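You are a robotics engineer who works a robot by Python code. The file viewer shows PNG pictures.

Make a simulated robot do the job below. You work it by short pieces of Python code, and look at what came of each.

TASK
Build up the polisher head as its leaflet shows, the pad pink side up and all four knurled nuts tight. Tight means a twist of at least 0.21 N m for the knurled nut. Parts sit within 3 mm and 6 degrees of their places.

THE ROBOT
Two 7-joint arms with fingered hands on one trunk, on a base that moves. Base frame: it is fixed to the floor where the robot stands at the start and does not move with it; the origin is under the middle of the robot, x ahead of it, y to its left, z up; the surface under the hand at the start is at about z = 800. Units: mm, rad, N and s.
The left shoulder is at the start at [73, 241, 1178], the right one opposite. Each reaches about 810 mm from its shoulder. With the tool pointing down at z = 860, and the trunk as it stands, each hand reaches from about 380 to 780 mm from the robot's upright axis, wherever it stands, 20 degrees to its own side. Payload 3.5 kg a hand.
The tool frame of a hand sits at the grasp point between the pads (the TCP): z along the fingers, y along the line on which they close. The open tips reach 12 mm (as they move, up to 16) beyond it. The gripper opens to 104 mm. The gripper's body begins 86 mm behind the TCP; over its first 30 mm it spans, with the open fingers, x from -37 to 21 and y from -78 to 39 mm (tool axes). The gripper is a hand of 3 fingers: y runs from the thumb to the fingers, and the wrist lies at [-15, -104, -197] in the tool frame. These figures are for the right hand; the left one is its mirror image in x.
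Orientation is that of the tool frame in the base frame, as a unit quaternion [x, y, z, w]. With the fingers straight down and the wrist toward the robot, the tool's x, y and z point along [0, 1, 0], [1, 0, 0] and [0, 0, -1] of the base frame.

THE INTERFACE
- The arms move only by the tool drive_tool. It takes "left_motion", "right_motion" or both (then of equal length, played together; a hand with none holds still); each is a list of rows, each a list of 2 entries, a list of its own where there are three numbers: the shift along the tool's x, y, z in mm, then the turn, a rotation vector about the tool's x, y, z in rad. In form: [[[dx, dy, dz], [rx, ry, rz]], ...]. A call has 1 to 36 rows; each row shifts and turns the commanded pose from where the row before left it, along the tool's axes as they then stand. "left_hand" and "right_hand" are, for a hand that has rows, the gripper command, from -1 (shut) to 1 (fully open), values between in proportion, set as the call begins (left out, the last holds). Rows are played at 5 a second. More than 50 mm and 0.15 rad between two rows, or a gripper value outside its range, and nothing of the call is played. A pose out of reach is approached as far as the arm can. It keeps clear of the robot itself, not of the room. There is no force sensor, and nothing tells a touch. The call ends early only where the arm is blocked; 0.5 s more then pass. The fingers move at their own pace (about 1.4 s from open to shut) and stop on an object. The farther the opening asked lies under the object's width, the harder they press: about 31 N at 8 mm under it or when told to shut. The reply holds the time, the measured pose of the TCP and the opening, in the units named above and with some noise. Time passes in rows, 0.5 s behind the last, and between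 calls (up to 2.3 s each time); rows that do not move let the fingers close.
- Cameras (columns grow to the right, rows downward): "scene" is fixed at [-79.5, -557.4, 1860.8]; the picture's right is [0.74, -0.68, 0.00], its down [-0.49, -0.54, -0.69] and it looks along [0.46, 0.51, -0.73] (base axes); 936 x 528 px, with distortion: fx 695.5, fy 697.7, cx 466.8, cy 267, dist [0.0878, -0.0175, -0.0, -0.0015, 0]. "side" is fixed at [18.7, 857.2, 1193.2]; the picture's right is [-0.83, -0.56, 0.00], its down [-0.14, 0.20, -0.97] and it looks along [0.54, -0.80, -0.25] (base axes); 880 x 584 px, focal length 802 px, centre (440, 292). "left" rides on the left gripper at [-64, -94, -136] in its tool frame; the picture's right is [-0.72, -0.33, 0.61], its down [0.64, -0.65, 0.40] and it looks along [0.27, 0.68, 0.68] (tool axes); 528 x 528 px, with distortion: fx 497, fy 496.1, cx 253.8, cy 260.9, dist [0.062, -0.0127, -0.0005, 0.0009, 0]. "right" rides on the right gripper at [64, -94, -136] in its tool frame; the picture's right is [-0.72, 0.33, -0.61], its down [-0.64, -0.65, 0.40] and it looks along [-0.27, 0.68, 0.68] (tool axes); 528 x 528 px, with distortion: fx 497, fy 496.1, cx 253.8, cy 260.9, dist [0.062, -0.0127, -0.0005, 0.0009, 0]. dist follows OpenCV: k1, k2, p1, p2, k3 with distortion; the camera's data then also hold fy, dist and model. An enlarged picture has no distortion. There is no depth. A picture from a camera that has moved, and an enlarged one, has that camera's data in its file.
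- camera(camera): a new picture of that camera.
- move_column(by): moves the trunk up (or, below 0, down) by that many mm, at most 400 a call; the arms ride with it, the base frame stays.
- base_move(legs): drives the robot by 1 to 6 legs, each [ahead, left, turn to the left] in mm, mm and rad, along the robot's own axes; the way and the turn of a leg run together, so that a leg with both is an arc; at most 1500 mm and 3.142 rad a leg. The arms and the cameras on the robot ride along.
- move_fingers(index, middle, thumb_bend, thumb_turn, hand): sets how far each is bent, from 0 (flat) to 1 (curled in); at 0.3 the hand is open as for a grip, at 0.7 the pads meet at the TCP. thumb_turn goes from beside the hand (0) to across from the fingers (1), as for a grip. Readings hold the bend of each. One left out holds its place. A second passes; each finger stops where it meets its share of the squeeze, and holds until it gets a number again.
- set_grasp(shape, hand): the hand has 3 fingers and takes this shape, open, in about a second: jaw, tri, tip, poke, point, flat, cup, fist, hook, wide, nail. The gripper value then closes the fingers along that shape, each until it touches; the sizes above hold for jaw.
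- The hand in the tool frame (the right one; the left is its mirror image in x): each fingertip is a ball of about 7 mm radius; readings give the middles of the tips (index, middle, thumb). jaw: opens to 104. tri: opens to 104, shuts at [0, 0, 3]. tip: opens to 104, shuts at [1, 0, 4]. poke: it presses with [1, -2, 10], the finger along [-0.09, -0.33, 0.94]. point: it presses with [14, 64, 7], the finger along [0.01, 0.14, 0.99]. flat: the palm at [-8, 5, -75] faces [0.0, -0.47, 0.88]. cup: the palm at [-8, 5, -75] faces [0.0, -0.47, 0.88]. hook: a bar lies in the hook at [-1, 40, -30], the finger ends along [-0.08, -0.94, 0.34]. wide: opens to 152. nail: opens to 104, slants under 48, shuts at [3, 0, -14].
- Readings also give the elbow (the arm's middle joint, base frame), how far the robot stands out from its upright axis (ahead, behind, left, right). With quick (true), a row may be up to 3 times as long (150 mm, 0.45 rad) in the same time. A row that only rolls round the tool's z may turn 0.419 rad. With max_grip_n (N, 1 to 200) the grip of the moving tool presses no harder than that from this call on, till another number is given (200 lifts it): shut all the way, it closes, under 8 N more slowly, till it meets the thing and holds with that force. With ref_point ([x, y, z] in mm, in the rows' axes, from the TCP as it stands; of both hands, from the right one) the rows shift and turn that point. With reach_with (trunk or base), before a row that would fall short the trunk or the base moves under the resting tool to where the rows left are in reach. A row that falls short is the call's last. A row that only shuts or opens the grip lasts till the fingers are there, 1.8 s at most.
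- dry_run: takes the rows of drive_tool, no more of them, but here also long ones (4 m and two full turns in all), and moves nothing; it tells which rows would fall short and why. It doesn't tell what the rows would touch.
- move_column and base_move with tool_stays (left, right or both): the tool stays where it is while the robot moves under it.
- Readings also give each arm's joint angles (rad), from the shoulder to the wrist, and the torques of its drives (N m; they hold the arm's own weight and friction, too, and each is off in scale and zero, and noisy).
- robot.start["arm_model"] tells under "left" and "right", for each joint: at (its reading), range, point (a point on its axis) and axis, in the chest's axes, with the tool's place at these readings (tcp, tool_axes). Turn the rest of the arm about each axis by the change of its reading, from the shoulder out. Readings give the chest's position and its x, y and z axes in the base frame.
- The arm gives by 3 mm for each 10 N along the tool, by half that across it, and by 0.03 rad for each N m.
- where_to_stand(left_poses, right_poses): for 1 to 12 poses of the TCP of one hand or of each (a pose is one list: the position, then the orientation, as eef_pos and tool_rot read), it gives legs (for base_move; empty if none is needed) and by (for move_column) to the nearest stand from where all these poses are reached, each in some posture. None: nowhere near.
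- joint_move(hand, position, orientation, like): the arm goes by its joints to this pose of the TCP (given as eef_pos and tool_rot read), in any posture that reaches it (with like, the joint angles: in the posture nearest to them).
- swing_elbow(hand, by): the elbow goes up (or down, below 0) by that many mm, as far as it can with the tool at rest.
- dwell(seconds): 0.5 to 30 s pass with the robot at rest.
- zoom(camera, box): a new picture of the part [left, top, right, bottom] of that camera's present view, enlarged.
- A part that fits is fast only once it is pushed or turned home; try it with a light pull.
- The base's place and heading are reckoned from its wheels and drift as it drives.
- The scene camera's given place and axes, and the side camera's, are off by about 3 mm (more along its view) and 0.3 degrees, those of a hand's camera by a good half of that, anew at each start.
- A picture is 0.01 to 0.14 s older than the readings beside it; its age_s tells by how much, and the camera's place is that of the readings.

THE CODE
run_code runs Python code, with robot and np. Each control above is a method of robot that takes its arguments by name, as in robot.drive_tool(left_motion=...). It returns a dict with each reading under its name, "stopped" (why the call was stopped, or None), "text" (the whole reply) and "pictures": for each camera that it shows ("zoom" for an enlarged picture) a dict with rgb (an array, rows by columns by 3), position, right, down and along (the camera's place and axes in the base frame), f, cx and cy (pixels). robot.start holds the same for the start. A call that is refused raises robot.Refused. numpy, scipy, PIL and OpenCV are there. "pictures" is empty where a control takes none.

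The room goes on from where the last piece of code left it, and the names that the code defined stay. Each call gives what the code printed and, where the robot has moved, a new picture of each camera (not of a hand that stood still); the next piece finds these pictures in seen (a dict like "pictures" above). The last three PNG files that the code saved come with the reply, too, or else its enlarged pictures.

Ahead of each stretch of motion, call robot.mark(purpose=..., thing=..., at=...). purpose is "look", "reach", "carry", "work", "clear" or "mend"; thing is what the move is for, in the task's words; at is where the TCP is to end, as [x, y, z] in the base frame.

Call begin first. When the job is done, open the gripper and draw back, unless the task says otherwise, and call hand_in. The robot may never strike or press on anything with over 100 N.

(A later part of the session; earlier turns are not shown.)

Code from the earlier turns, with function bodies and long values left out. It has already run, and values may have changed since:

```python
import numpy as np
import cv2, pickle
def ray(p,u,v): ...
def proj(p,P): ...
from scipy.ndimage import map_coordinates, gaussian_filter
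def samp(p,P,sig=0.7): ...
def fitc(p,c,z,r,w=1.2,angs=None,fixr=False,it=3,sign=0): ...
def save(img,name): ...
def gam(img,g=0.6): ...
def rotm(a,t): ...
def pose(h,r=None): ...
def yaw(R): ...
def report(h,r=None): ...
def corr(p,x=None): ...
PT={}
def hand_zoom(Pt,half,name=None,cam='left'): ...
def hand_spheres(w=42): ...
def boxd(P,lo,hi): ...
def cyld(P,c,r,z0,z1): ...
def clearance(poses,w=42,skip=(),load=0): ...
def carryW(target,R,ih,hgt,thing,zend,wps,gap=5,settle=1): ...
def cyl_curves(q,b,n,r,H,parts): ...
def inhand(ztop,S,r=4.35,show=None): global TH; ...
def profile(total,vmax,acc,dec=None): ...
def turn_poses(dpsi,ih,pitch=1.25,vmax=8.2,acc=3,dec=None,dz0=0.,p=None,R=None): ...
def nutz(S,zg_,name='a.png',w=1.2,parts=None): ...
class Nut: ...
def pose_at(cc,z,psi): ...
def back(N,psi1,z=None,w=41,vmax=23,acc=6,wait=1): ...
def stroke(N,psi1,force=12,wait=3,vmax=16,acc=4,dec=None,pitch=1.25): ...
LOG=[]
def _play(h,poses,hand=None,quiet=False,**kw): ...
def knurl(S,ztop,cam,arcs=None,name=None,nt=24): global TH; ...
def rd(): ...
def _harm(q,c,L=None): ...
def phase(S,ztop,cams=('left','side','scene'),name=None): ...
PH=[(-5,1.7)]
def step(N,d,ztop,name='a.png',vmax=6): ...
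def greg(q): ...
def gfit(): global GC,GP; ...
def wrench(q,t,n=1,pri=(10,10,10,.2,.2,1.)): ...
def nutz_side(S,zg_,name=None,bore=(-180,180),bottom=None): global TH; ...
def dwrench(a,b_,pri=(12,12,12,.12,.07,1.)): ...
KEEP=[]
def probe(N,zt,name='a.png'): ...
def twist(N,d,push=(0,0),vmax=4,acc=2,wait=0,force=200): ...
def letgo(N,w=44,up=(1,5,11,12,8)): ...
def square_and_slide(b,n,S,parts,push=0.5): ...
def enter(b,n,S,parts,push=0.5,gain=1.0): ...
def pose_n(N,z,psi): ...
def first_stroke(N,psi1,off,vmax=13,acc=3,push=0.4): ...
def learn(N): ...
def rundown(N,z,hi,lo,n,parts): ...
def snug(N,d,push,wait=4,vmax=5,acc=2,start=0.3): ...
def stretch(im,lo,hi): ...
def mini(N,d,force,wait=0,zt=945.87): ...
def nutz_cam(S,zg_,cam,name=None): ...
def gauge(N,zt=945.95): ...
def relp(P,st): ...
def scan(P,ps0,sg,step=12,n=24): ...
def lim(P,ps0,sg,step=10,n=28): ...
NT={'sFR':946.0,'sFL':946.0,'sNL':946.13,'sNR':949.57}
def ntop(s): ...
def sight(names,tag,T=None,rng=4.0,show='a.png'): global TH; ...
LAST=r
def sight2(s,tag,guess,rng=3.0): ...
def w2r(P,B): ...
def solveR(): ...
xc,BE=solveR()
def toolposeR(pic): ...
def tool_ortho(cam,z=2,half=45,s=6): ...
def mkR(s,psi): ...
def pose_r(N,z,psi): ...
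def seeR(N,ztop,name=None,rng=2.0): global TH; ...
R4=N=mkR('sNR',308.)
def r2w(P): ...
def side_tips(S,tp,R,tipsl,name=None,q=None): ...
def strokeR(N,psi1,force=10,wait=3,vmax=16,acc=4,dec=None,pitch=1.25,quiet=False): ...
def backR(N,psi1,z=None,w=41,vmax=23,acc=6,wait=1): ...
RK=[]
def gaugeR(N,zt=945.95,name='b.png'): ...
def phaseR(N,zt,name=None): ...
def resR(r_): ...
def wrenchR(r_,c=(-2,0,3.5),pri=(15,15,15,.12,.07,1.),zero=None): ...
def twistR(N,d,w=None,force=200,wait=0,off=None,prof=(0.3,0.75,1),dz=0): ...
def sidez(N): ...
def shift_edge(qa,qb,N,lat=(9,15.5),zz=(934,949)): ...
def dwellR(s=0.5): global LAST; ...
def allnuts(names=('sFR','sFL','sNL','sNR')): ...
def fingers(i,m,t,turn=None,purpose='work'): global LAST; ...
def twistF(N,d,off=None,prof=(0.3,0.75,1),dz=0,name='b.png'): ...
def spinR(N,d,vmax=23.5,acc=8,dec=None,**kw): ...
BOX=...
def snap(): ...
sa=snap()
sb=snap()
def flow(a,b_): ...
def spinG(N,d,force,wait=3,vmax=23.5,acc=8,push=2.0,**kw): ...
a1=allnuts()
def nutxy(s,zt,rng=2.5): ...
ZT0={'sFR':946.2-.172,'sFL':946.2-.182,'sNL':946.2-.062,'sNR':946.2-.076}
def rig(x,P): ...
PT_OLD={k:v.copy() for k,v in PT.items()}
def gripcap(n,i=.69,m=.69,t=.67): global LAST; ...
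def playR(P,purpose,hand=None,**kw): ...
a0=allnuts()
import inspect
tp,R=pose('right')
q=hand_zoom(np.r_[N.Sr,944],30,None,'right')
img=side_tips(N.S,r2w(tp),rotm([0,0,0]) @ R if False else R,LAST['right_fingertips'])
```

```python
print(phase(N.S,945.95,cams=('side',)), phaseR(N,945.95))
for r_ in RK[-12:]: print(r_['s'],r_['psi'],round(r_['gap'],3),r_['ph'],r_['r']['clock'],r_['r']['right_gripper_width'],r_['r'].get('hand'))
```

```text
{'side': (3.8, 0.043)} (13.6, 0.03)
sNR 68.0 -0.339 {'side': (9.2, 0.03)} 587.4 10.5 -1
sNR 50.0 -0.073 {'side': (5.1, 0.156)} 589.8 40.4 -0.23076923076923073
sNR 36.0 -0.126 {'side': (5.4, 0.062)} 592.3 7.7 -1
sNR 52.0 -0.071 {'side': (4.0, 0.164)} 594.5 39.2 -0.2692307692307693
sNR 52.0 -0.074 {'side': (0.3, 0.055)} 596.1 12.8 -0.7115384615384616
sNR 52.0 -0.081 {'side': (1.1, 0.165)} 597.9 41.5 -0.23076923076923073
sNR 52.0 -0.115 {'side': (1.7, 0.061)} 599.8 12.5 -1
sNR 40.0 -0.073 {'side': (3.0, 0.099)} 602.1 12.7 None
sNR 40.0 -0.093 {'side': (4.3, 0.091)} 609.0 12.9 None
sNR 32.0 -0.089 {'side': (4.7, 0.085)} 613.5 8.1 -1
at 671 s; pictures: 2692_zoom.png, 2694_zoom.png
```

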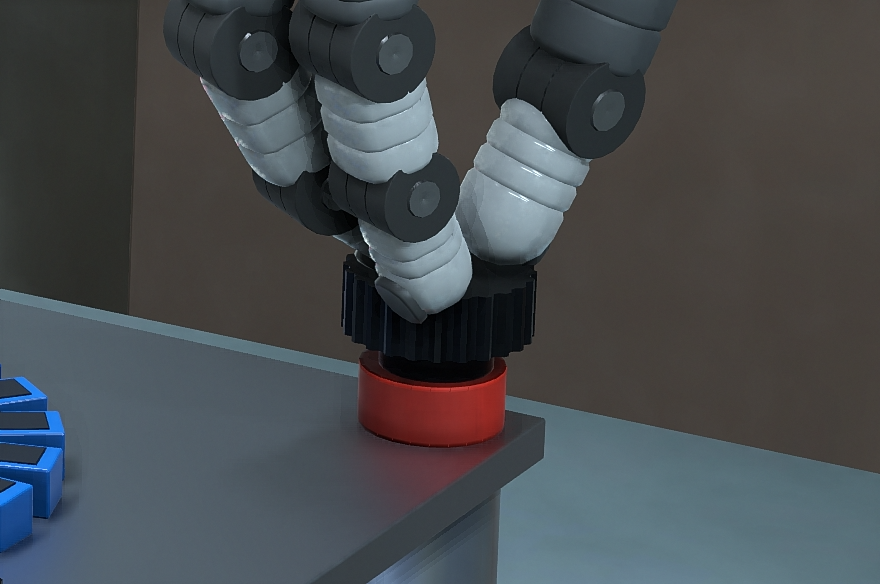

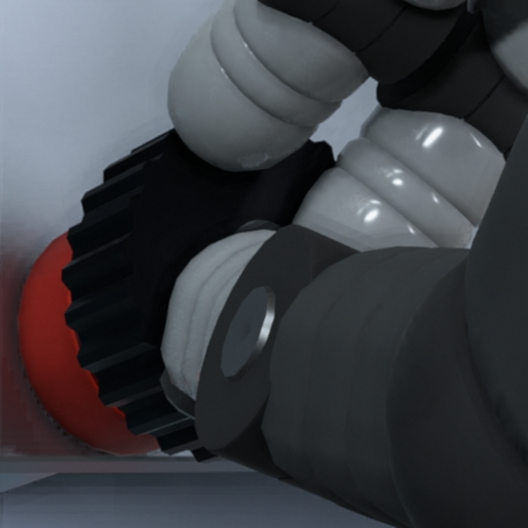

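```python
import os,glob
print(os.getcwd()); fs=sorted(glob.glob('*')); print(len(fs),fs[:10],fs[-30:])
print(len(LOG)); 
for r_ in LOG[-75:]:
    try: print(r_['clock'],'hand',np.round(r_['hand'],2) if not isinstance(r_['hand'],tuple) and r_['hand'] is not None else r_['hand'],'w',r_['right_gripper_width'],r_['right_bend'],r_['right_fingertips'],'z',r_['right_eef_pos'][2],'cmdz',round(r_['cmd'][0][2],1), 'yaw',round(yaw(r_['cmd'][1]),0))
    except Exception as e: print(r_['clock'],'E',e)
```

```text
1 w 44.4 [0.53, 0.93, 0.52, 1.0] [[0.5, 28.4, 4.1], [-9.6, -2.9, -46.6], [0.6, -28.2, 1.7]] z 1133.8 cmdz 945.5 yaw 130.0
492.3 hand -0.21 w 44.4 [0.53, 0.93, 0.52, 1.0] [[0.5, 28.4, 4.1], [-9.6, -2.9, -46.6], [0.6, -28.2, 1.7]] z 1133.3 cmdz 945.0 yaw 90.0
498.7 hand -1 w 44.4 [0.53, 0.93, 0.52, 1.0] [[0.5, 28.4, 4.1], [-9.6, -2.9, -46.6], [0.6, -28.2, 1.7]] z 1133.5 cmdz 944.4 yaw 130.0
504.1 hand -0.21 w 44.4 [0.53, 0.93, 0.52, 1.0] [[0.5, 28.4, 4.1], [-9.6, -2.9, -46.6], [0.6, -28.2, 1.7]] z 1133.4 cmdz 943.8 yaw 95.0
509.6 hand -1 w 44.5 [0.53, 0.93, 0.52, 1.0] [[0.5, 28.4, 4.1], [-9.6, -2.9, -46.6], [0.6, -28.2, 1.7]] z 1134.3 cmdz 943.6 yaw -140.0
512.7 hand -0.21 w 44.4 [0.53, 0.93, 0.52, 1.0] [[0.5, 28.4, 4.1], [-9.6, -2.9, -46.6], [0.6, -28.2, 1.7]] z 1133.0 cmdz 941.5 yaw -50.0
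516.3 hand -1 w 44.5 [0.53, 0.93, 0.52, 1.0] [[0.5, 28.4, 4.1], [-9.6, -2.9, -46.6], [0.6, -28.2, 1.7]] z 1134.4 cmdz 941.1 yaw -112.0
517.6 hand -0.19 w 44.5 [0.53, 0.93, 0.52, 1.0] [[0.5, 28.4, 4.1], [-9.6, -2.9, -46.6], [0.6, -28.2, 1.7]] z 1133.7 cmdz 978.1 yaw -112.0
521.1 hand None w 44.5 [0.53, 0.93, 0.52, 1.0] [[0.5, 28.4, 4.1], [-9.6, -2.9, -46.6], [0.6, -28.2, 1.7]] z 1133.7 cmdz 839.0 yaw -112.0
522.1 hand None w 44.5 [0.53, 0.93, 0.52, 1.0] [[0.5, 28.4, 4.1], [-9.6, -2.9, -46.6], [0.6, -28.2, 1.7]] z 1133.7 cmdz 812.8 yaw -112.0
523.6 hand -1 w 44.5 [0.53, 0.93, 0.52, 1.0] [[0.5, 28.4, 4.1], [-9.6, -2.9, -46.6], [0.6, -28.2, 1.7]] z 1133.7 cmdz 812.8 yaw -112.0
526.5 hand None w 44.5 [0.53, 0.93, 0.52, 1.0] [[0.5, 28.4, 4.1], [-9.6, -2.9, -46.6], [0.6, -28.2, 1.7]] z 1133.7 cmdz 962.7 yaw -166.0
528.3 hand None w 44.5 [0.53, 0.93, 0.52, 1.0] [[0.5, 28.4, 4.1], [-9.6, -2.9, -46.6], [0.6, -28.2, 1.7]] z 1133.7 cmdz 946.5 yaw -166.0
531.4 hand None w 44.5 [0.53, 0.93, 0.52, 1.0] [[0.5, 28.4, 4.1], [-9.6, -2.9, -46.6], [0.6, -28.2, 1.7]] z 1134.2 cmdz 946.1 yaw 76.0
544.6 hand None w 40.2 [0.54, 0.54, 0.55, 1.0] [[6.6, 27.6, 4.3], [-11.2, 27.4, 4.5], [0.2, -27.9, 3.1]] z 985.7 cmdz 986.0 yaw -52.0
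545.8 hand None w 40.2 [0.54, 0.54, 0.55, 1.0] [[6.6, 27.6, 4.3], [-11.2, 27.4, 4.5], [0.2, -27.9, 3.1]] z 948.0 cmdz 947.2 yaw -52.0
551.8 hand -1 w 20.1 [0.63, 0.64, 0.61, 1.0] [[5.8, 16.2, 4.0], [-10.6, 15.1, 4.0], [-0.1, -19.7, 1.9]] z 945.0 cmdz 945.8 yaw -14.0
558.1 hand -0.21 w 41.2 [0.55, 0.55, 0.53, 1.0] [[5.6, 27.2, 4.1], [-11.9, 27.6, 3.5], [0.4, -28.5, 2.2]] z 944.9 cmdz 946.2 yaw -50.0
565.3 hand -1 w 21.3 [0.63, 0.65, 0.61, 1.0] [[6.9, 16.3, 3.7], [-11.3, 14.0, 3.3], [-1.3, -18.9, 0.9]] z 944.6 cmdz 945.5 yaw -16.0
571.5 hand -0.21 w 42.1 [0.55, 0.54, 0.52, 1.0] [[5.9, 26.3, 3.9], [-10.8, 26.8, 3.7], [0.3, -28.7, 1.9]] z 944.1 cmdz 945.1 yaw -50.0
578.2 hand -1 w 17.3 [0.62, 0.65, 0.62, 1.0] [[5.0, 15.8, 5.5], [-11.4, 14.2, 4.2], [-1.1, -21.0, 3.2]] z 942.6 cmdz 944.4 yaw -16.0
583.3 hand -0.21 w 40.1 [0.54, 0.54, 0.55, 1.0] [[6.3, 27.5, 3.7], [-11.6, 27.6, 3.6], [0.5, -27.8, 2.3]] z 941.4 cmdz 943.8 yaw 178.0
587.4 hand -1 w 10.5 [0.69, 0.65, 0.64, 1.0] [[6.9, 7.3, 4.0], [-11.7, 14.1, 4.6], [-9.0, -15.4, 2.0]] z 945.8 cmdz 945.3 yaw 68.0
589.8 hand -0.23 w 40.4 [0.55, 0.55, 0.54, 1.0] [[5.2, 27.3, 3.6], [-10.2, 26.6, 4.2], [-0.9, -28.2, 2.9]] z 941.4 cmdz 944.1 yaw 50.0
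592.3 hand -1 w 7.7 [0.68, 0.66, 0.63, 1.0] [[7.6, 8.2, 5.4], [-12.1, 10.1, 5.3], [-3.1, -16.3, 2.6]] z 946.0 cmdz 944.7 yaw 36.0
594.5 hand -0.27 w 39.2 [0.56, 0.55, 0.55, 1.0] [[7.1, 25.0, 4.4], [-10.4, 25.3, 3.7], [0.4, -27.2, 3.6]] z 945.4 cmdz 946.5 yaw 52.0
596.1 hand -0.71 w 12.8 [0.71, 0.69, 0.75, 1.0] [[5.7, 6.4, 1.0], [-11.2, 10.9, 1.8], [0.4, 3.2, -4.1]] z 952.5 cmdz 946.2 yaw 52.0
597.9 hand -0.23 w 41.5 [0.55, 0.55, 0.54, 1.0] [[5.6, 26.7, 4.2], [-10.8, 26.9, 3.5], [-0.5, -29.3, 3.0]] z 944.2 cmdz 945.6 yaw 52.0
599.8 hand -1 w 12.5 [0.66, 0.67, 0.65, 1.0] [[6.6, 12.7, 2.9], [-12.0, 11.1, 4.1], [2.3, -15.0, 2.6]] z 947.1 cmdz 945.6 yaw 52.0
600.4 hand None w 13.4 [0.65, 0.67, 0.64, 1.0] [[7.6, 13.2, 4.3], [-12.0, 11.1, 4.1], [2.3, -15.0, 2.6]] z 946.9 cmdz 945.6 yaw 52.0
602.1 hand None w 12.7 [0.66, 0.67, 0.64, 1.0] [[8.1, 11.6, 3.8], [-12.0, 11.1, 4.1], [-1.3, -15.1, 3.2]] z 944.9 cmdz 943.5 yaw 40.0
609.0 hand None w 12.9 [0.63, 0.71, 0.64, 1.0] [[6.8, 15.7, 4.7], [-11.4, 6.1, 2.2], [1.5, -15.3, 1.8]] z 944.8 cmdz 943.5 yaw 40.0
611.4 hand -0.23 w 39.4 [0.54, 0.55, 0.54, 1.0] [[6.4, 27.3, 3.8], [-10.9, 26.5, 3.9], [-0.8, -28.3, 3.1]] z 944.3 cmdz 945.5 yaw 40.0
612.2 hand None w 39.4 [0.54, 0.55, 0.54, 1.0] [[6.4, 27.3, 3.8], [-10.9, 26.5, 3.9], [-0.8, -28.3, 3.1]] z 943.0 cmdz 945.1 yaw 32.0
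613.5 hand -1 w 8.1 [0.64, 0.66, 0.65, 1.0] [[5.6, 14.2, 5.4], [-11.2, 11.4, 5.0], [-1.6, -18.5, 4.1]] z 945.5 cmdz 945.1 yaw 32.0
618.3 hand -0.27 w 37.9 [0.55, 0.55, 0.56, 1.0] [[6.4, 25.4, 4.2], [-11.0, 26.0, 4.4], [0.8, -27.4, 2.6]] z 944.1 cmdz 945.1 yaw 32.0
620.1 hand (0.63, 0.635, 0.615, None) w 23.3 [0.62, 0.63, 0.61, 1.0] [[5.5, 16.8, 3.8], [-10.0, 16.1, 4.4], [0.9, -21.4, 2.4]] z 944.2 cmdz 945.1 yaw 32.0
621.6 hand (0.65, 0.65, 0.635, None) w 18.3 [0.63, 0.64, 0.63, 1.0] [[6.0, 15.1, 4.8], [-11.1, 14.3, 3.9], [0.6, -17.7, 1.9]] z 943.7 cmdz 945.1 yaw 32.0
623.0 hand None w 18.1 [0.65, 0.64, 0.66, 1.0] [[7.2, 13.8, 4.1], [-10.2, 15.5, 3.8], [0.6, -17.8, 3.7]] z 943.1 cmdz 945.0 yaw 17.0
624.3 hand None w 18.3 [0.64, 0.65, 0.62, 1.0] [[5.0, 14.3, 5.5], [-10.5, 14.9, 4.1], [0.9, -18.3, 3.5]] z 943.4 cmdz 945.0 yaw -5.0
628.4 hand -0.27 w 35.2 [0.55, 0.55, 0.56, 1.0] [[6.2, 25.4, 4.1], [-10.8, 25.5, 4.0], [0.1, -26.8, 3.3]] z 943.9 cmdz 946.0 yaw 175.0
629.6 hand (0.655, 0.655, 0.64, None) w 17.4 [0.64, 0.65, 0.64, 1.0] [[6.3, 15.0, 3.4], [-11.2, 13.8, 4.1], [0.2, -16.7, 3.2]] z 944.4 cmdz 946.0 yaw 175.0
632.4 hand None w 16.0 [0.64, 0.63, 0.65, 1.0] [[6.6, 13.7, 4.3], [-9.5, 14.6, 5.7], [0.7, -16.2, 2.9]] z 942.6 cmdz 945.6 yaw 10.0
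633.4 hand None w 15.8 [0.65, 0.61, 0.68, 1.0] [[5.2, 13.4, 4.6], [-8.3, 15.8, 5.7], [-1.1, -16.3, 4.1]] z 945.6 cmdz 945.6 yaw 3.0
634.2 hand -0.27 w 37.2 [0.55, 0.55, 0.55, 1.0] [[6.4, 26.8, 4.4], [-10.4, 26.3, 3.6], [-0.6, -27.2, 2.7]] z 943.2 cmdz 945.6 yaw 3.0
635.5 hand (0.665, 0.665, 0.55, None) w 25.0 [0.66, 0.65, 0.55, 1.0] [[5.0, 12.8, 3.7], [-11.9, 12.9, 4.3], [-0.6, -27.2, 2.7]] z 944.5 cmdz 945.6 yaw 3.0
636.5 hand None w 26.2 [0.64, 0.66, 0.55, 1.0] [[5.5, 14.4, 4.0], [-11.4, 12.0, 3.2], [-0.6, -27.2, 2.7]] z 943.7 cmdz 945.6 yaw 3.0
641.0 hand -0.27 w 37.8 [0.55, 0.55, 0.55, 1.0] [[5.9, 26.4, 3.8], [-10.8, 26.3, 4.4], [-0.6, -27.2, 2.7]] z 942.8 cmdz 944.5 yaw -160.0
646.0 hand -1 w 3.6 [0.71, 0.71, 0.78, 1.0] [[7.0, 6.8, 1.9], [-11.3, 2.3, 2.9], [1.3, 10.9, -6.0]] z 943.1 cmdz 944.3 yaw 13.0
647.0 hand -0.27 w 28.4 [0.56, 0.55, 0.83, 1.0] [[5.9, 25.8, 4.0], [-11.6, 26.4, 4.4], [-0.2, 3.5, -4.8]] z 945.0 cmdz 946.3 yaw 13.0
648.6 hand None w 36.0 [0.55, 0.55, 0.57, 1.0] [[5.9, 25.8, 4.0], [-11.6, 26.4, 4.4], [-0.4, -27.4, 3.9]] z 945.2 cmdz 946.3 yaw 13.0
651.4 hand -0.23 w 37.1 [0.55, 0.55, 0.57, 1.0] [[6.4, 27.0, 4.1], [-11.4, 26.5, 4.2], [-0.5, -27.4, 3.6]] z 943.1 cmdz 945.1 yaw -95.0
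655.2 hand None w 37.1 [0.55, 0.55, 0.57, 1.0] [[6.4, 27.0, 4.1], [-11.4, 26.5, 4.2], [-0.5, -27.4, 3.6]] z 942.8 cmdz 945.1 yaw -95.0
656.5 hand (0.69, 0.69, 0.67, None) w 22.4 [0.58, 0.6, 0.67, 1.0] [[7.6, 19.0, 7.1], [-12.5, 16.5, 6.1], [0.2, -17.4, 5.1]] z 943.0 cmdz 945.1 yaw -95.0
660.8 hand None w 7.7 [0.62, 0.63, 0.66, 1.0] [[6.9, 8.8, 6.0], [-11.5, 13.4, 5.8], [3.9, -13.0, 3.7]] z 943.2 cmdz 945.2 yaw 15.0
667.3 hand -0.27 w 38.1 [0.56, 0.55, 0.56, 1.0] [[5.6, 26.1, 4.1], [-10.9, 25.2, 3.4], [0.1, -26.8, 2.6]] z 965.6 cmdz 967.4 yaw 80.0
668.2 hand (0.7, 0.7, 0.7, None) w 1.8 [0.7, 0.7, 0.72, 1.0] [[6.0, 7.4, 3.9], [-10.3, 7.8, 3.4], [0.7, -7.5, 3.9]] z 965.4 cmdz 967.4 yaw 80.0
669.5 hand None w 1.0 [0.7, 0.7, 0.68, 1.0] [[5.8, 5.7, 3.7], [-11.0, 6.0, 2.9], [0.7, -9.4, 3.0]] z 959.2 cmdz 951.4 yaw 80.0
670.7 hand None w 6.9 [0.67, 0.71, 0.66, 1.0] [[6.1, 9.0, 5.7], [-11.2, 5.5, 4.1], [-2.5, -11.0, 2.6]] z 956.3 cmdz 949.4 yaw 58.0
at 671 s; pictures: none, as the robot has not moved
```

```python
from scipy.optimize import least_squares
def circ3(T):
    T=np.array(T)[:,:2]; A=np.c_[2*T,np.ones(3)]; x=np.linalg.solve(A,(T**2).sum(1)); return x[:2].round(1),round(float(np.sqrt(x[2]+x[:2]@x[:2])),1)
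for r_ in LOG:
    if 330<r_['clock']<520:
        try:
            p=np.array(r_['left_eef_pos']); s=min(('sFR','sFL','sNL','sNR'),key=lambda k:np.linalg.norm(PT[k][:2]-p[:2]))
            if np.linalg.norm(PT[s][:2]-p[:2])>15 or r_['left_gripper_width']>33: continue
            print(r_['clock'],s,r_['left_shape'],'h',np.round(r_['hand'],2) if r_['hand'] is not None else None,'w',r_['left_gripper_width'],r_['left_fingertips'],circ3(r_['left_fingertips']),'z',p[2],round(r_['cmd'][0][2],1),'yaw',round(yaw(r_['cmd'][1])), 'tq',r_['left_joint torques'][4:])
        except Exception as e: print(r_['clock'],'E',e)
```

```text
331.0 sFR jaw h -1 w 20.4 [[-5.2, 16.6, 3.9], [10.3, 16.9, 2.7], [-1.5, -18.2, 2.6]] (array([ 2.9, -0.1]), 18.6) z 946.2 944.7 yaw -165 tq [2.26, 0.97, -0.28]
342.7 sFR jaw h -1 w 22.1 [[-6.8, 15.9, 4.1], [10.6, 15.7, 3.1], [-2.1, -18.5, 2.7]] (array([ 1.7, -0.5]), 18.4) z 945.2 943.8 yaw -165 tq [2.01, 0.78, -0.27]
351.4 sFR jaw h -1 w 17.5 [[-8.4, 15.2, 2.4], [11.8, 17.2, 3.9], [-0.8, -16.4, 3.0]] (array([3.2, 1.3]), 18.1) z 943.5 943.7 yaw -5 tq [-0.91, 0.42, 0.07]
352.9 sFR jaw h -1 w 17.1 [[-7.4, 15.1, 2.6], [11.8, 17.2, 3.9], [-0.8, -16.4, 3.0]] (array([3.9, 1. ]), 18.0) z 944.4 943.8 yaw -29 tq [-0.71, 0.14, 0.01]
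354.0 sFR jaw h -1 w 17.0 [[-7.4, 15.1, 2.6], [11.9, 17.1, 3.7], [-0.8, -16.5, 2.5]] (array([3.8, 1. ]), 18.1) z 945.1 943.8 yaw -43 tq [-0.5, 0.86, -0.07]
355.2 sFR jaw h -1 w 17.1 [[-7.6, 14.1, 3.4], [10.3, 17.5, 3.2], [-0.8, -16.5, 2.5]] (array([4.2, 0.7]), 17.9) z 943.9 943.8 yaw -55 tq [-0.64, 1.7, -0.06]
356.9 sFR jaw h -1 w 17.1 [[-7.6, 14.1, 3.4], [10.5, 17.2, 4.8], [-0.8, -16.5, 2.5]] (array([4. , 0.6]), 17.8) z 943.4 943.7 yaw -80 tq [0.47, 1.27, -0.02]
358.5 sFR jaw h -1 w 17.1 [[-6.7, 15.4, 3.2], [10.2, 15.8, 2.6], [-4.2, -17.4, 2.6]] (array([ 2.1, -0.4]), 18.1) z 944.6 943.9 yaw -108 tq [1.34, 0.41, -0.05]
359.7 sFR jaw h -1 w 17.3 [[-6.7, 15.4, 3.2], [10.2, 15.8, 2.6], [-4.2, -17.4, 2.6]] (array([ 2.1, -0.4]), 18.1) z 944.5 943.9 yaw -120 tq [1.63, 0.47, -0.23]
361.2 sFR jaw h -1 w 17.3 [[-6.4, 14.4, 2.8], [10.2, 15.8, 2.6], [-4.2, -17.4, 2.6]] (array([ 3.3, -0.9]), 18.1) z 943.8 943.8 yaw -145 tq [1.81, 0.23, -0.3]
363.1 sFR jaw h -1 w 17.0 [[-7.8, 12.4, 2.9], [13.5, 17.2, 3.9], [-4.9, -15.8, 2.5]] (array([ 6.3, -0.4]), 19.0) z 943.2 943.8 yaw -180 tq [2.68, 0.17, -0.53]
371.3 sFR jaw h -1 w 18.1 [[-4.3, 16.3, 3.3], [11.7, 14.4, 2.8], [-5.1, -17.6, 2.3]] (array([ 1.8, -0.8]), 18.2) z 944.9 943.4 yaw 12 tq [-0.45, 0.21, -0.08]
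372.6 sFR jaw h -1 w 17.3 [[-9.0, 12.7, 2.0], [12.4, 16.2, 4.0], [-5.2, -15.0, 2.7]] (array([4. , 0.4]), 17.9) z 943.7 943.4 yaw 0 tq [-0.9, -0.36, -0.3]
373.8 sFR jaw h -1 w 16.6 [[-5.8, 4.8, 0.0], [9.8, 18.4, 4.3], [-1.1, -14.7, 0.7]] (array([13., -1.]), 19.6) z 942.6 943.3 yaw -12 tq [-2.91, -1.96, -0.57]
384.5 sFL jaw h None w 18.2 [[-6.1, 14.4, 4.0], [10.9, 15.7, 4.2], [0.0, -18.8, 3.2]] (array([ 3.6, -1. ]), 18.2) z 960.6 961.5 yaw 8 tq [-0.56, 0.38, 0.12]
385.4 sFL jaw h None w 19.0 [[-6.1, 14.4, 4.0], [12.3, 14.6, 3.1], [0.8, -19.8, 3.6]] (array([ 3.3, -1.5]), 18.5) z 959.0 958.8 yaw 8 tq [-0.66, 0.18, 0.07]
387.2 sFL jaw h None w 19.0 [[-6.1, 14.4, 4.0], [11.3, 16.1, 3.2], [0.0, -18.8, 2.2]] (array([ 4.2, -0.9]), 18.4) z 947.6 946.8 yaw 8 tq [-0.15, 0.44, 0.16]
391.0 sFL jaw h None w 17.5 [[-6.1, 14.4, 4.0], [11.1, 14.5, 3.0], [-0.6, -18.9, 2.9]] (array([ 2.6, -1.3]), 17.9) z 946.9 945.8 yaw -160 tq [1.18, -0.03, -0.05]
402.3 sFL jaw h -1 w 20.7 [[-5.8, 16.1, 2.4], [11.4, 17.2, 3.5], [-2.5, -18.1, 3.2]] (array([ 3.9, -0.2]), 19.0) z 945.8 945.6 yaw -165 tq [1.13, 0.14, -0.13]
414.1 sFL jaw h -1 w 19.9 [[-6.6, 17.6, 3.7], [10.7, 16.3, 3.8], [-1.4, -17.6, 2.5]] (array([0.8, 0.7]), 18.4) z 944.8 944.7 yaw -165 tq [0.62, -0.51, -0.02]
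424.9 sFL jaw h -1 w 21.2 [[-5.8, 17.6, 4.7], [11.1, 18.4, 4.0], [-1.3, -16.6, 3.0]] (array([3.4, 1.4]), 18.6) z 943.9 943.6 yaw -165 tq [1.71, 0.07, -0.16]
435.8 sFL jaw h -1 w 18.2 [[-5.5, 15.3, 2.9], [10.7, 15.4, 3.9], [-3.6, -15.5, 1.7]] (array([2.7, 0.3]), 17.1) z 941.0 943.3 yaw 3 tq [-0.88, 0.24, -0.16]
437.5 sFL jaw h -1 w 7.1 [[-6.0, 7.9, 2.1], [9.3, 8.4, 3.6], [-8.5, 6.8, -5.7]] (array([  2.4, -14.6]), 24.0) z 944.0 943.3 yaw -10 tq [-0.65, -2.4, -0.33]
442.0 sFL jaw h -1 w 18.3 [[-5.6, 15.8, 3.5], [11.4, 16.4, 3.0], [-4.6, -17.5, 1.8]] (array([ 3.5, -0.6]), 18.7) z 943.6 944.7 yaw 5 tq [-0.53, 0.62, 0.02]
443.1 sFL jaw h -1 w 13.6 [[-1.7, 11.2, 1.9], [12.8, 11.6, 3.4], [-5.8, -9.4, 0.3]] (array([ 5.9, -1. ]), 14.4) z 944.1 944.6 yaw -5 tq [-0.97, -1.36, -0.17]
449.6 sFL jaw h -1 w 16.2 [[-0.4, 15.4, 2.8], [11.6, 13.0, 2.5], [-6.6, -17.0, 2.0]] (array([ 2.4, -1.9]), 17.5) z 942.6 944.7 yaw 4 tq [-0.73, -1.65, -0.24]
453.6 sFL jaw h -1 w 20.7 [[-5.7, 16.5, 4.1], [11.1, 16.9, 4.1], [-0.4, -18.1, 1.9]] (array([3.1, 0.1]), 18.6) z 943.2 945.0 yaw 24 tq [-0.35, 0.35, 0.09]
454.5 sFL jaw h -1 w 20.1 [[-5.7, 16.5, 4.1], [10.3, 16.2, 3.8], [-2.9, -18.5, 1.8]] (array([ 2. , -0.5]), 18.7) z 943.2 945.0 yaw 18 tq [-0.28, 0.47, 0.08]
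455.6 sFL jaw h -1 w 19.9 [[-5.7, 16.5, 4.1], [10.3, 16.2, 3.8], [-2.6, -16.6, 1.3]] (array([2. , 0.5]), 17.7) z 944.4 945.0 yaw 12 tq [-0.35, 0.04, -0.12]
456.7 sFL jaw h -1 w 15.5 [[-6.6, 9.3, 3.3], [10.4, 14.0, 4.3], [1.8, -14.3, 1.8]] (array([5.1, 0.2]), 14.8) z 944.8 945.0 yaw 6 tq [-1.07, -0.78, -0.12]
457.3 sFL jaw h None w 13.1 [[-6.9, 8.9, 2.1], [10.4, 14.0, 4.3], [-2.9, -11.7, 1.7]] (array([5. , 0.5]), 14.5) z 944.5 945.0 yaw 6 tq [-0.87, -0.82, -0.13]
470.0 sNL jaw h None w 21.5 [[-5.6, 18.3, 4.0], [11.0, 17.1, 4.1], [0.0, -18.8, 3.0]] (array([1.4, 0.4]), 19.2) z 960.4 961.3 yaw -15 tq [-0.17, 0.52, 0.11]
471.6 sNL jaw h None w 21.4 [[-5.6, 18.3, 4.0], [11.0, 17.1, 4.1], [0.0, -18.8, 3.0]] (array([1.4, 0.4]), 19.2) z 947.4 946.8 yaw -15 tq [0.12, 0.26, 0.05]
475.9 sNL jaw h None w 20.8 [[-5.6, 18.3, 4.0], [11.0, 17.1, 4.1], [0.4, -18.2, 2.4]] (array([1.5, 0.7]), 18.9) z 946.2 945.6 yaw 135 tq [0.25, 0.02, -0.06]
487.1 sNL jaw h -1 w 17.1 [[-6.6, 17.0, 5.4], [11.5, 14.9, 5.3], [1.5, -18.9, 2.9]] (array([ 0.6, -0.2]), 18.7) z 947.4 945.5 yaw 130 tq [-1.03, 0.32, 0.07]
498.7 sNL jaw h -1 w 19.8 [[-7.0, 17.2, 4.1], [10.5, 15.3, 4.0], [0.0, -19.1, 2.8]] (array([-0. , -0.3]), 18.8) z 944.2 944.4 yaw 130 tq [-0.38, -0.06, 0.12]
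509.6 sNL jaw h -1 w 16.0 [[-6.1, 11.6, 4.8], [11.5, 13.5, 2.9], [-3.8, -13.2, 2.1]] (array([4.1, 0. ]), 15.4) z 946.7 943.6 yaw -140 tq [0.92, 1.09, -0.13]
516.3 sNL jaw h -1 w 1.5 [[-4.2, 3.4, 3.6], [11.8, 6.3, 3.6], [-11.9, 6.1, -3.9]] (array([-0.2, 27.1]), 24.0) z 944.4 941.1 yaw -112 tq [-2.54, 1.61, -0.32]
at 671 s; pictures: none, as the robot has not moved
```

```python
def tipsW(r_,S):
    p=np.array(r_['right_eef_pos']); R=Rotation.from_quat(r_['right_tool_rot']).as_matrix() if 'Rotation' in globals() else None
    out=[]
    for t in r_['right_fingertips']:
        w=r2w(p+R@np.array(t)); out.append((round(float(np.linalg.norm(w[:2]-S[:2])),1),round(float(w[2]-946.1),1)))
    return out
from scipy.spatial.transform import Rotation
for r_ in LOG:
    if r_['clock']>545 and r_['right_gripper_width']<30: print(r_['clock'],r_['hand'],tipsW(r_,PT['sNR']))
FL0=corr(hand_zoom(np.r_[N.S[:2],942],24,None,'side'))
def flank(q,S,z0=936.8,z1=939.5,r=13.9):
    a0=np.arctan2(*(q['position'][:2]-S[:2])[::-1]); th=a0+np.radians(np.arange(-60,60.01,.25)); zz=np.arange(z0,z1,.15)
    P=np.stack([S[0]+r*np.cos(th)[None]+0*zz[:,None],S[1]+r*np.sin(th)[None]+0*zz[:,None],zz[:,None]+0*th[None]],-1)
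    L=np.log(samp(q,P).mean(-1)+3).mean(0); L=L-gaussian_filter(L,40); z=(L*np.hanning(len(L))*np.exp(24j*th)).sum()/np.hanning(len(L)).sum()
    return round(float(np.degrees(np.angle(z))/24%15),1),round(float(abs(z)),3)
print('sNR',flank(FL0,N.S))
for s in ('sFR','sFL','sNL'):
    print(s,flank(corr(hand_zoom(np.r_[PT[s][:2],942],24,None,'side')),PT[s]))
```

```text
551.8 -1 [(21.2, -5.0), (21.2, -5.1), (15.9, -3.1)]
565.3 -1 [(19.6, -5.2), (20.7, -4.7), (16.6, -2.5)]
578.2 -1 [(19.0, -8.9), (20.8, -7.7), (18.4, -6.8)]
587.4 -1 [(11.1, -4.2), (15.4, -4.8), (18.2, -2.4)]
592.3 -1 [(13.1, -5.5), (16.5, -5.3), (14.6, -2.8)]
596.1 -0.7115384615384616 [(13.1, 5.5), (19.1, 4.8), (8.2, 10.5)]
599.8 -1 [(14.4, -1.9), (17.4, -3.0), (14.5, -1.6)]
600.4 None [(15.3, -3.6), (17.5, -3.2), (14.4, -1.8)]
602.1 None [(15.1, -4.9), (16.8, -5.2), (14.2, -4.5)]
609.0 None [(16.5, -6.0), (19.9, -3.4), (15.6, -3.2)]
613.5 -1 [(17.7, -5.9), (19.9, -5.4), (15.8, -4.9)]
620.1 (0.63, 0.635, 0.615, None) [(18.7, -5.6), (20.4, -6.2), (20.2, -4.4)]
621.6 (0.65, 0.65, 0.635, None) [(17.8, -7.2), (20.4, -6.2), (15.7, -4.3)]
623.0 None [(17.9, -7.0), (20.4, -6.6), (15.4, -6.8)]
624.3 None [(17.8, -8.1), (20.2, -6.7), (15.7, -6.3)]
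629.6 (0.655, 0.655, 0.64, None) [(13.3, -5.1), (15.6, -5.8), (19.9, -4.9)]
632.4 None [(18.1, -7.7), (18.2, -9.1), (14.5, -6.5)]
633.4 None [(18.6, -5.0), (20.6, -6.0), (12.5, -4.7)]
635.5 (0.665, 0.665, 0.55, None) [(18.2, -5.2), (19.1, -5.7), (23.5, -4.6)]
636.5 None [(17.6, -6.3), (22.4, -5.4), (24.6, -5.3)]
646.0 -1 [(16.3, -4.8), (17.2, -5.9), (19.5, 3.2)]
647.0 -0.2692307692307693 [(42.8, -4.6), (45.2, -4.9), (20.2, 3.8)]
656.5 (0.69, 0.69, 0.67, None) [(21.5, -10.2), (18.0, -9.3), (18.6, -8.2)]
660.8 None [(15.0, -8.8), (15.1, -8.8), (15.5, -6.6)]
668.2 (0.7, 0.7, 0.7, None) [(10.1, 15.3), (9.9, 16.0), (9.9, 15.4)]
669.5 None [(11.3, 9.4), (9.7, 10.3), (10.1, 10.0)]
670.7 None [(14.0, 4.6), (8.7, 6.2), (11.1, 7.5)]
sNR (6.7, 0.04)
sFR (4.8, 0.043)
sFL (5.5, 0.033)
sNL (14.4, 0.067)
at 671 s; pictures: 2698_zoom.png, 2700_zoom.png, 2702_zoom.png
```

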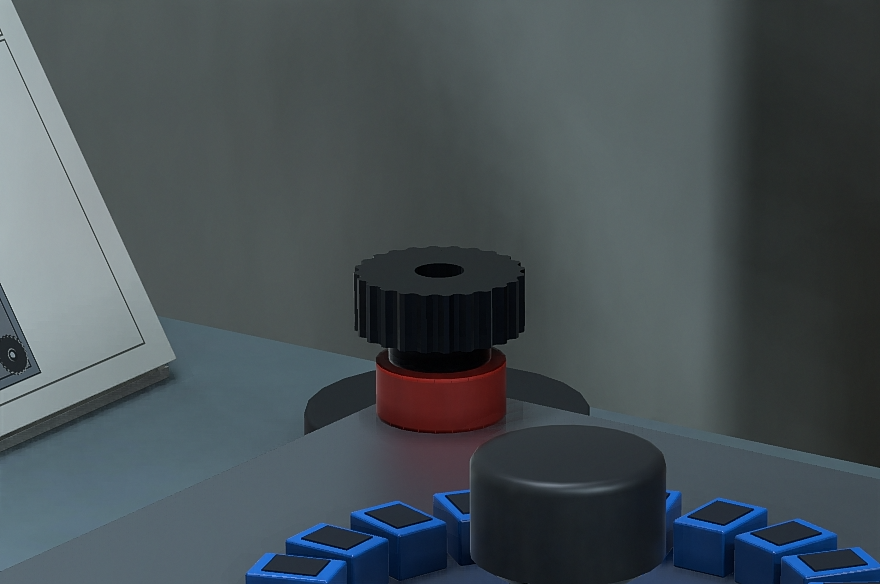

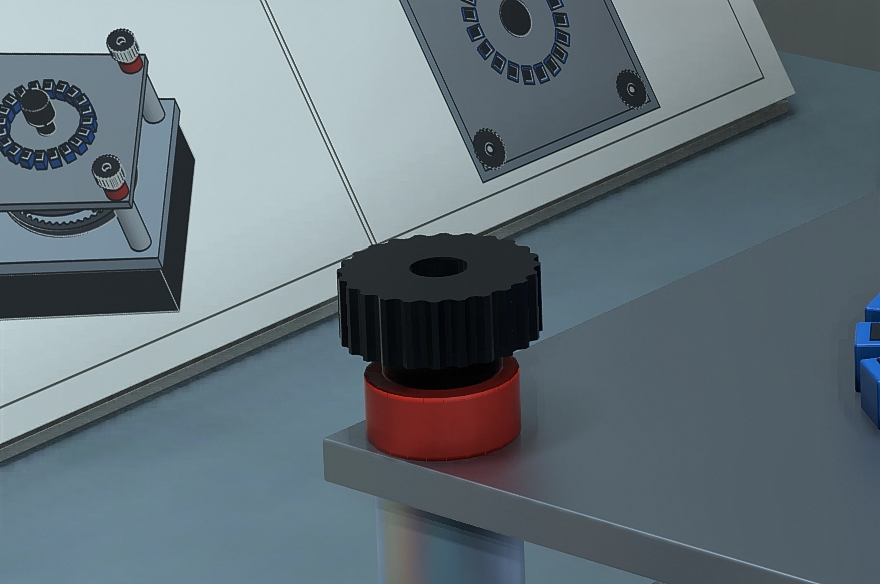

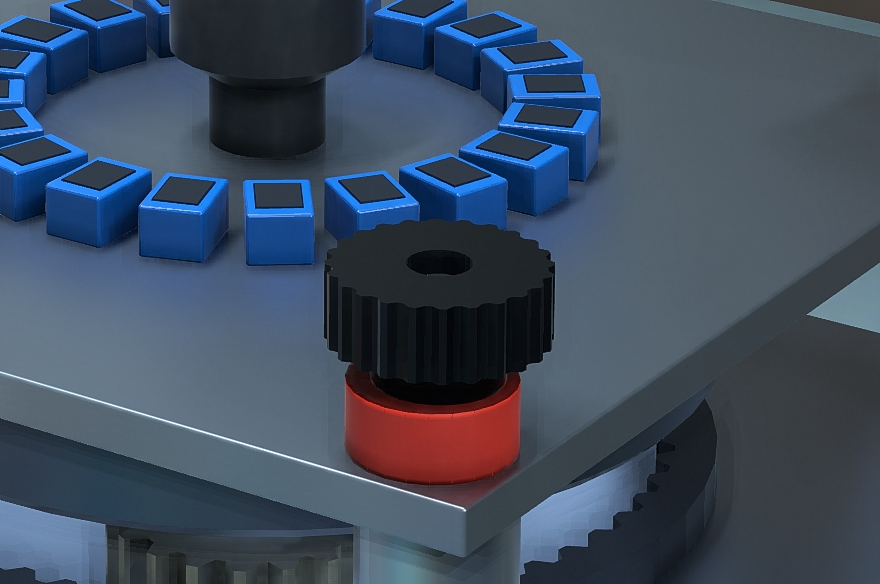

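```python
for k,v in list(globals().items()):
    if isinstance(v,(list,dict)) and not k.startswith('_') and len(v)>0:
        e=v[0] if isinstance(v,list) else next(iter(v.values()))
        print(k,type(v).__name__,len(v),type(e).__name__, list(e.keys())[:8] if isinstance(e,dict) else '')
```

```text
seen dict 4 dict ['position', 'right', 'down', 'along', 'f', 'cx', 'cy', 'fy']
pts dict 15 tuple 
ims list 4 ndarray 
AM dict 2 dict ['at', 'range', 'point', 'axis', 'slides', 'tcp', 'tool_axes']
ARM dict 2 Arm 
h dict 12 ndarray 
sites dict 11 tuple 
poses list 9 list 
r dict 4 NoneType 
LAST dict 28 NoneType 
CMD dict 2 tuple 
P list 10 tuple 
CAL list 14 dict ['position', 'right', 'down', 'along', 'f', 'cx', 'cy', 'age_s']
rl list 12 list 
CORR dict 4 ndarray 
OBS list 10 dict ['tag', 'pic', 'uv', 'W', 's', 'res']
GROUPS list 7 tuple 
PT dict 32 ndarray 
POSE_E dict 6 ndarray 
MOUNT list 85 tuple 
q dict 11 ndarray 
r_ dict 28 NoneType 
wps list 5 tuple 
h2 dict 12 ndarray 
h3 dict 12 ndarray 
sc dict 6 dict ['position', 'right', 'down', 'along', 'f', 'cx', 'cy', 'age_s']
p2 dict 12 ndarray 
q2 dict 16 ndarray 
q3 dict 16 ndarray 
qs list 2 dict ['position', 'right', 'down', 'along', 'f', 'cx', 'cy', 'age_s']
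out list 6 tuple 
SG dict 2 int 
pk list 5 int 
SPF dict 4 tuple 
SPP list 2 dict ['side', 'bottom', 'top']
am dict 7 list 
CP_ list 2 dict ['bore', 'bottom']
ONP list 2 dict ['side', 'bottom', 'top']
FULLP list 2 dict ['top', 'bottom', 'side']
qq dict 14 ndarray 
psis list 13 int 
r1 dict 4 NoneType 
r2 dict 4 NoneType 
NUTS_ON list 4 str 
NP_ list 2 dict ['bore', 'bottom', 'side']
LOG list 114 dict ['stopped', 'clock', 'left_eef_pos', 'left_tool_rot', 'left_gripper_width', 'left_shape', 'left_bend', 'left_fingertips']
PEND list 2 dict ['bore', 'bottom']
PH list 9 tuple 
FREE list 30 tuple 
l dict 27 NoneType 
loaded dict 28 NoneType 
fs list 8 str 
base_ dict 28 NoneType 
KEEP list 12 dict ['psi', 'side', 'left', 'r', 'ph']
cl list 4 tuple 
acc list 6 ndarray 
acs list 6 ndarray 
base0 dict 28 NoneType 
hq dict 12 ndarray 
q_ dict 16 ndarray 
P4 list 2 dict ['bore', 'bottom', 'side']
first list 2 tuple 
PL list 27 tuple 
PR list 27 tuple 
NT dict 4 float 
pr_ dict 13 ndarray 
pre dict 27 NoneType 
a0 dict 4 tuple 
a1 dict 4 tuple 
rr_ dict 4 NoneType 
RFREE list 9 dict ['stopped', 'clock', 'left_eef_pos', 'left_tool_rot', 'left_gripper_width', 'left_shape', 'left_bend', 'left_fingertips']
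pp dict 12 ndarray 
z_ dict 11 ndarray 
RK list 10 dict ['s', 'psi', 'gap', 'ph', 'r', 'ih']
extra list 2 dict ['stopped', 'clock', 'left_eef_pos', 'left_tool_rot', 'left_gripper_width', 'left_shape', 'left_bend', 'left_fingertips']
allR list 6 dict ['stopped', 'clock', 'left_eef_pos', 'left_tool_rot', 'left_gripper_width', 'left_shape', 'left_bend', 'left_fingertips']
KP dict 12 dict ['ih', 'left', 'side', 'scene']
free0 dict 27 NoneType 
qtop dict 14 ndarray 
qfree dict 14 ndarray 
s0 dict 1 tuple 
BOX dict 6 list 
sa dict 6 dict ['position', 'right', 'down', 'along', 'f', 'cx', 'cy', 'age_s']
sb dict 6 dict ['position', 'right', 'down', 'along', 'f', 'cx', 'cy', 'age_s']
ZT0 dict 4 float 
LAT0 dict 4 tuple 
obs dict 3 ndarray 
sol OptimizeResult 12 ndarray 
PT_OLD dict 32 ndarray 
FL0 dict 14 ndarray 
at 671 s; pictures: none, as the robot has not moved
```

```python
def gap_of(q,S):
    q=corr(q); c=np.r_[S[:2],946.0]
    cc,rr,res=fitc(q,c,c[2],4.35,w=1.5,fixr=True); o,d=ray(q,*proj(q,cc)); t=((S[:2]-o[:2])@d[:2])/(d[:2]@d[:2]); X=o+t*d; return round(float(X[2]-946.2),3),round(float(res),2)
ims=[]
for k in KEEP:
    r_=k['r']; p=np.array(r_['left_eef_pos']); s=min(('sFR','sFL','sNL','sNR'),key=lambda k_:np.linalg.norm(PT[k_][:2]-p[:2]))
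    print(r_['clock'],s,k['psi'],k['ph'],'w',r_['left_gripper_width'],gap_of(k['side'],PT_OLD[s]),flank(corr(k['side']),PT_OLD[s]),end=' '); wrench(r_['left_joint angles'],r_['left_joint torques'],pri=(12,12,12,.12,.07,1.))
    ims.append(cv2.resize(gam(k['side']['rgb'],.7)[60:460,220:660],(330,300)))
save(np.vstack([np.hstack(ims[i:i+4]) for i in (0,4,8)]),'m.png')
print(PH); print(a0,a1)
```

```text
371.3 sFR 12 {'ih': [1.1, -1.0, -2.6], 'left': (7.7, 0.068), 'side': (6.8, 0.1), 'scene': (6.7, 0.043)} w 18.1 (-0.34, 0.11) (9.9, 0.062)    on the nut (tool axes): F [ 0.3 -0.5  0.4] M [ 0.09 -0.01  0.19] +- 0.05  r [-0.27  0.22 -0.27  0.01  0.22  0.09 -0.17]
372.6 sFR 0 {'ih': [2.4, -0.9, -2.7], 'left': (6.7, 0.071), 'side': (5.6, 0.08), 'scene': (6.4, 0.064)} w 17.3 (-0.337, 0.11) (9.2, 0.07)    on the nut (tool axes): F [ 3.5 -0.7 -1.3] M [-0.05  0.01  0.32] +- 0.05  r [ 0.23  1.28 -0.32 -0.36 -0.29 -0.59 -0.39]
373.8 sFR -12 {'ih': [7.5, 0.9, -2.7], 'left': (4.4, 0.073), 'side': (6.0, 0.087), 'scene': (6.9, 0.025)} w 16.6 (-0.334, 0.12) (9.7, 0.075)    on the nut (tool axes): F [13.1  5.3 -1.3] M [-0.25  0.06  0.28] +- 0.05  r [ 3.69  5.97  0.31 -4.57 -2.39 -2.3  -0.66]
435.8 sFL 3 {'ih': [2.5, 0.8, -2.8], 'left': (10.0, 0.096), 'side': (10.1, 0.104), 'scene': (12.2, 0.061)} w 18.2 (-0.324, 0.09) (14.0, 0.037)    on the nut (tool axes): F [1.9 1.8 0.4] M [-0.01 -0.04  0.27] +- 0.05  r [ 0.67  1.15  0.11 -1.07 -0.44 -0.1  -0.25]
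437.5 sFL -10 {'ih': [8.0, -6.3, -1.1], 'left': (8.6, 0.112), 'side': (7.6, 0.151), 'scene': (6.8, 0.036)} w 7.1 (-0.336, 0.1) (11.3, 0.037)    on the nut (tool axes): F [10.3 -9.6 -1.5] M [-0.02  0.03 -0.08] +- 0.05  r [-3.42  6.06 -3.03 -3.23 -0.37 -2.9  -0.42]
442.0 sFL 5 {'ih': [0.2, 0.1, -2.6], 'left': (5.9, 0.107), 'side': (6.9, 0.123), 'scene': (8.3, 0.056)} w 18.3 (-0.339, 0.07) (10.1, 0.035)    on the nut (tool axes): F [-0.6  0.8 -0. ] M [ 0.02 -0.04  0.15] +- 0.05  r [ 0.5   0.13  0.35 -0.06 -0.07  0.31 -0.07]
443.1 sFL -5 {'ih': [2.9, -3.5, -2.3], 'left': (9.7, 0.049), 'side': (8.3, 0.096), 'scene': (8.8, 0.043)} w 13.6 (-0.346, 0.08) (11.1, 0.045)    on the nut (tool axes): F [ 8.2 -2.8 -2.4] M [-0.    0.03 -0.09] +- 0.05  r [ 0.    3.74 -0.7  -2.93 -0.63 -1.81 -0.26]
449.6 sFL 4 {'ih': [1.9, -1.4, -3.2], 'left': (11.0, 0.096), 'side': (11.2, 0.116), 'scene': (0.1, 0.027)} w 16.2 (-0.343, 0.08) (0.6, 0.041)    on the nut (tool axes): F [ 8.9 -3.9 -3. ] M [ 0.01 -0.01 -0.02] +- 0.05  r [-0.26  4.57 -1.41 -2.77 -0.29 -1.98 -0.33]
453.6 sFL 24 {'ih': [2.4, -0.1, -2.0], 'left': (11.3, 0.125), 'side': (11.3, 0.126)} w 20.7 (-0.34, 0.07) (1.0, 0.035)    on the nut (tool axes): F [-0.7 -1.1 -0. ] M [ 0.05 -0.02  0.03] +- 0.05  r [-0.14 -0.09 -0.03  0.44  0.25  0.24 -0.  ]
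454.5 sFL 18 {'ih': [1.3, -0.6, -2.7], 'left': (11.2, 0.114), 'side': (10.9, 0.137)} w 20.1 (-0.34, 0.07) (14.8, 0.04)    on the nut (tool axes): F [-1.  -1.5 -0.2] M [ 0.04 -0.02  0.06] +- 0.05  r [-0.64 -0.12  0.08  0.68  0.29  0.3  -0.01]
455.6 sFL 12 {'ih': [2.3, 0.0, -2.0], 'left': (8.6, 0.11), 'side': (8.5, 0.129)} w 19.9 (-0.348, 0.07) (11.5, 0.039)    on the nut (tool axes): F [ 1.5 -2.  -0.4] M [ 0.02 -0.03  0.19] +- 0.05  r [-0.61  1.18 -0.71  0.07  0.17 -0.2  -0.21]
456.7 sFL 6 {'ih': [5.3, 0.8, -0.9], 'left': (5.2, 0.067), 'side': (5.2, 0.061)} w 15.5 (-0.338, 0.07) (8.0, 0.048)    on the nut (tool axes): F [5.1 1.5 0.9] M [-0.06  0.02  0.03] +- 0.05  r [-0.74  2.17 -0.47 -2.03 -0.6  -1.08 -0.21]
[(-5, 1.7), (-29, 8.9), (-43, 10.7), (-55, 12.4), (-80, 3.6), (-108, 12.9), (-120, 2.5), (-145, 6.6), (-180, 5.6)]
{'sFR': (np.float64(-0.178), (0.9, 0.171)), 'sFL': (np.float64(-0.184), (1.5, 0.173)), 'sNL': (np.float64(-0.071), (10.3, 0.183)), 'sNR': (np.float64(-0.066), (1.5, 0.114))} {'sFR': (np.float64(-0.266), (7.6, 0.045)), 'sFL': (np.float64(0.097), (1.1, 0.094)), 'sNL': (np.float64(-0.191), (9.7, 0.088)), 'sNR': (np.float64(-0.027), (5.7, 0.024))}
at 671 s; pictures: m.png
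```

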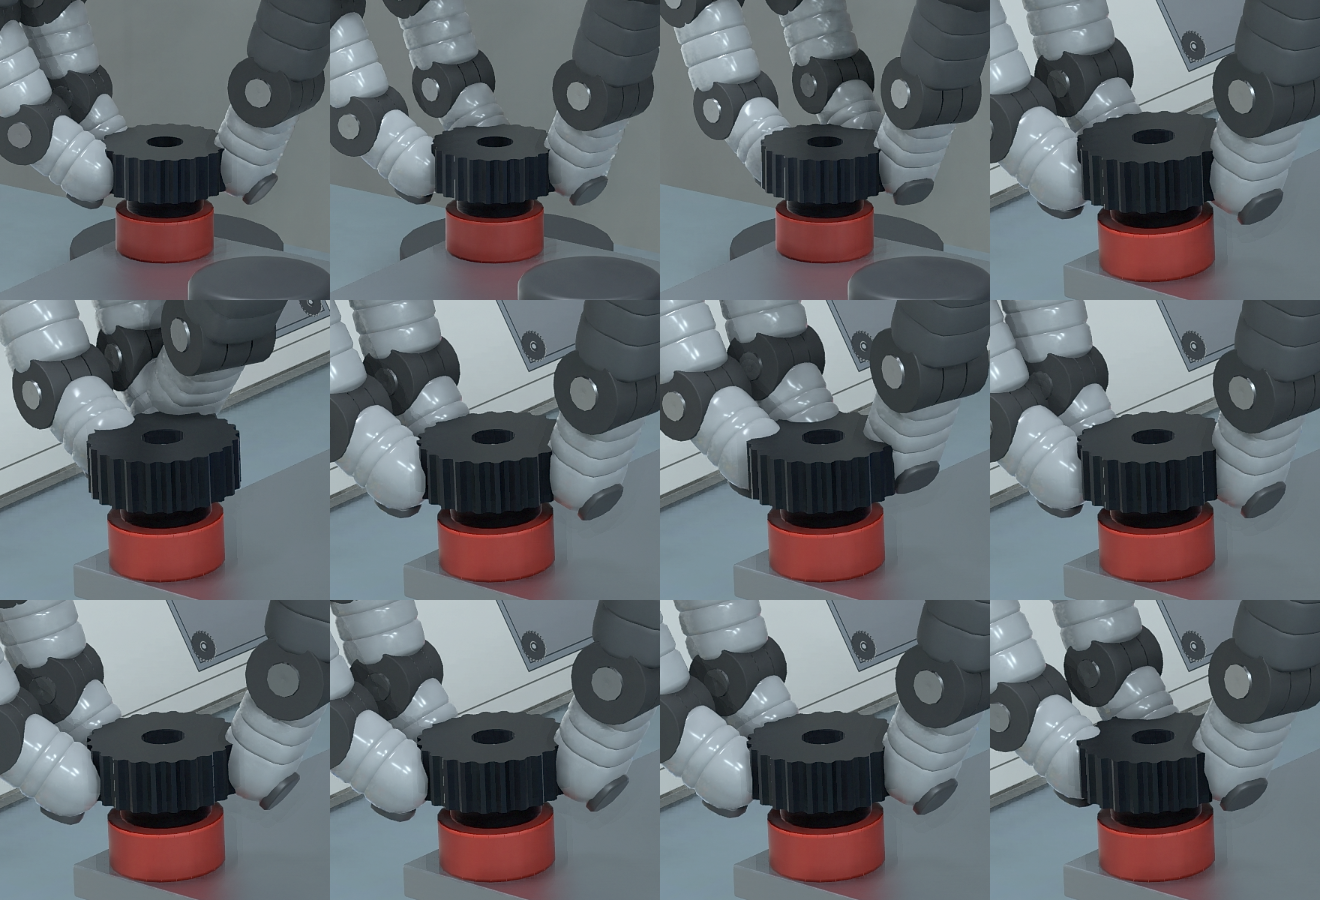

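```python
print(BOX, ZT0, NT)
for nm in ['sa','sb','sc']:
    d=globals()[nm]; print(nm,{k:(v['rgb'].shape,round(v['f']),np.round(v['position'])) for k,v in d.items()})
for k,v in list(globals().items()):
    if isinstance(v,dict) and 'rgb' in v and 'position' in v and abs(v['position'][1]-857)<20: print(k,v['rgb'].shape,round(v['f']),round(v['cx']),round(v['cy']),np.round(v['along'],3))
now=snap()
save(np.vstack([np.hstack([cv2.resize(gam(d[k]['rgb'],.7),(293,195)) for k in BOX]) for d in (sa,sb,now)]),'m.png')
```

```text
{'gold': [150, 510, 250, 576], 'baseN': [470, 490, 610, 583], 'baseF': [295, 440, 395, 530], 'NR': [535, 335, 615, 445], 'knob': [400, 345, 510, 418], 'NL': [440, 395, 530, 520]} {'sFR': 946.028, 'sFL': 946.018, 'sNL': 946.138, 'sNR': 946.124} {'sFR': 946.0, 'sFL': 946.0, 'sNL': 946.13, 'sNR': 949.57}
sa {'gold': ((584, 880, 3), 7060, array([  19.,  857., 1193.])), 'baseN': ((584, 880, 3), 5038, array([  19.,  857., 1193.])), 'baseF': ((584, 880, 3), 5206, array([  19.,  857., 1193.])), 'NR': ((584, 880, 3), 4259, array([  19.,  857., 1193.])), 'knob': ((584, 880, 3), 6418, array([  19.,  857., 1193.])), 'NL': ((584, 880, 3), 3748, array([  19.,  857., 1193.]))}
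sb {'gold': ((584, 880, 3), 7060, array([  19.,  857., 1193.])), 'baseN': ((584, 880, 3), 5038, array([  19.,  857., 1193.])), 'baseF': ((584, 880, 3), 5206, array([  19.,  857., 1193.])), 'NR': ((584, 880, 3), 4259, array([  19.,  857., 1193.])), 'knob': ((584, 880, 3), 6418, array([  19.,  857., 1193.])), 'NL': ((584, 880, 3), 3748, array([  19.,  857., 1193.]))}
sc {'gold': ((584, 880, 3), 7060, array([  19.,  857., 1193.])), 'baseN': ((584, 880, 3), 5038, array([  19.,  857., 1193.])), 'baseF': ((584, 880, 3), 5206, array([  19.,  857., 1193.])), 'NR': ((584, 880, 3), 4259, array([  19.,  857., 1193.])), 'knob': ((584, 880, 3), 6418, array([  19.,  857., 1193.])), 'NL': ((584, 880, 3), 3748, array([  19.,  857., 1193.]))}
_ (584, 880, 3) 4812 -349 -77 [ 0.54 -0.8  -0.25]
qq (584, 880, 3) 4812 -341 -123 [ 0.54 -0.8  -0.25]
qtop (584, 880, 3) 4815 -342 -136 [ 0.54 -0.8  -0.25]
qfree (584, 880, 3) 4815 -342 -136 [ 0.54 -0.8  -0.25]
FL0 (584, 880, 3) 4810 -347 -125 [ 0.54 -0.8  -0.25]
at 671 s; pictures: m.png
```

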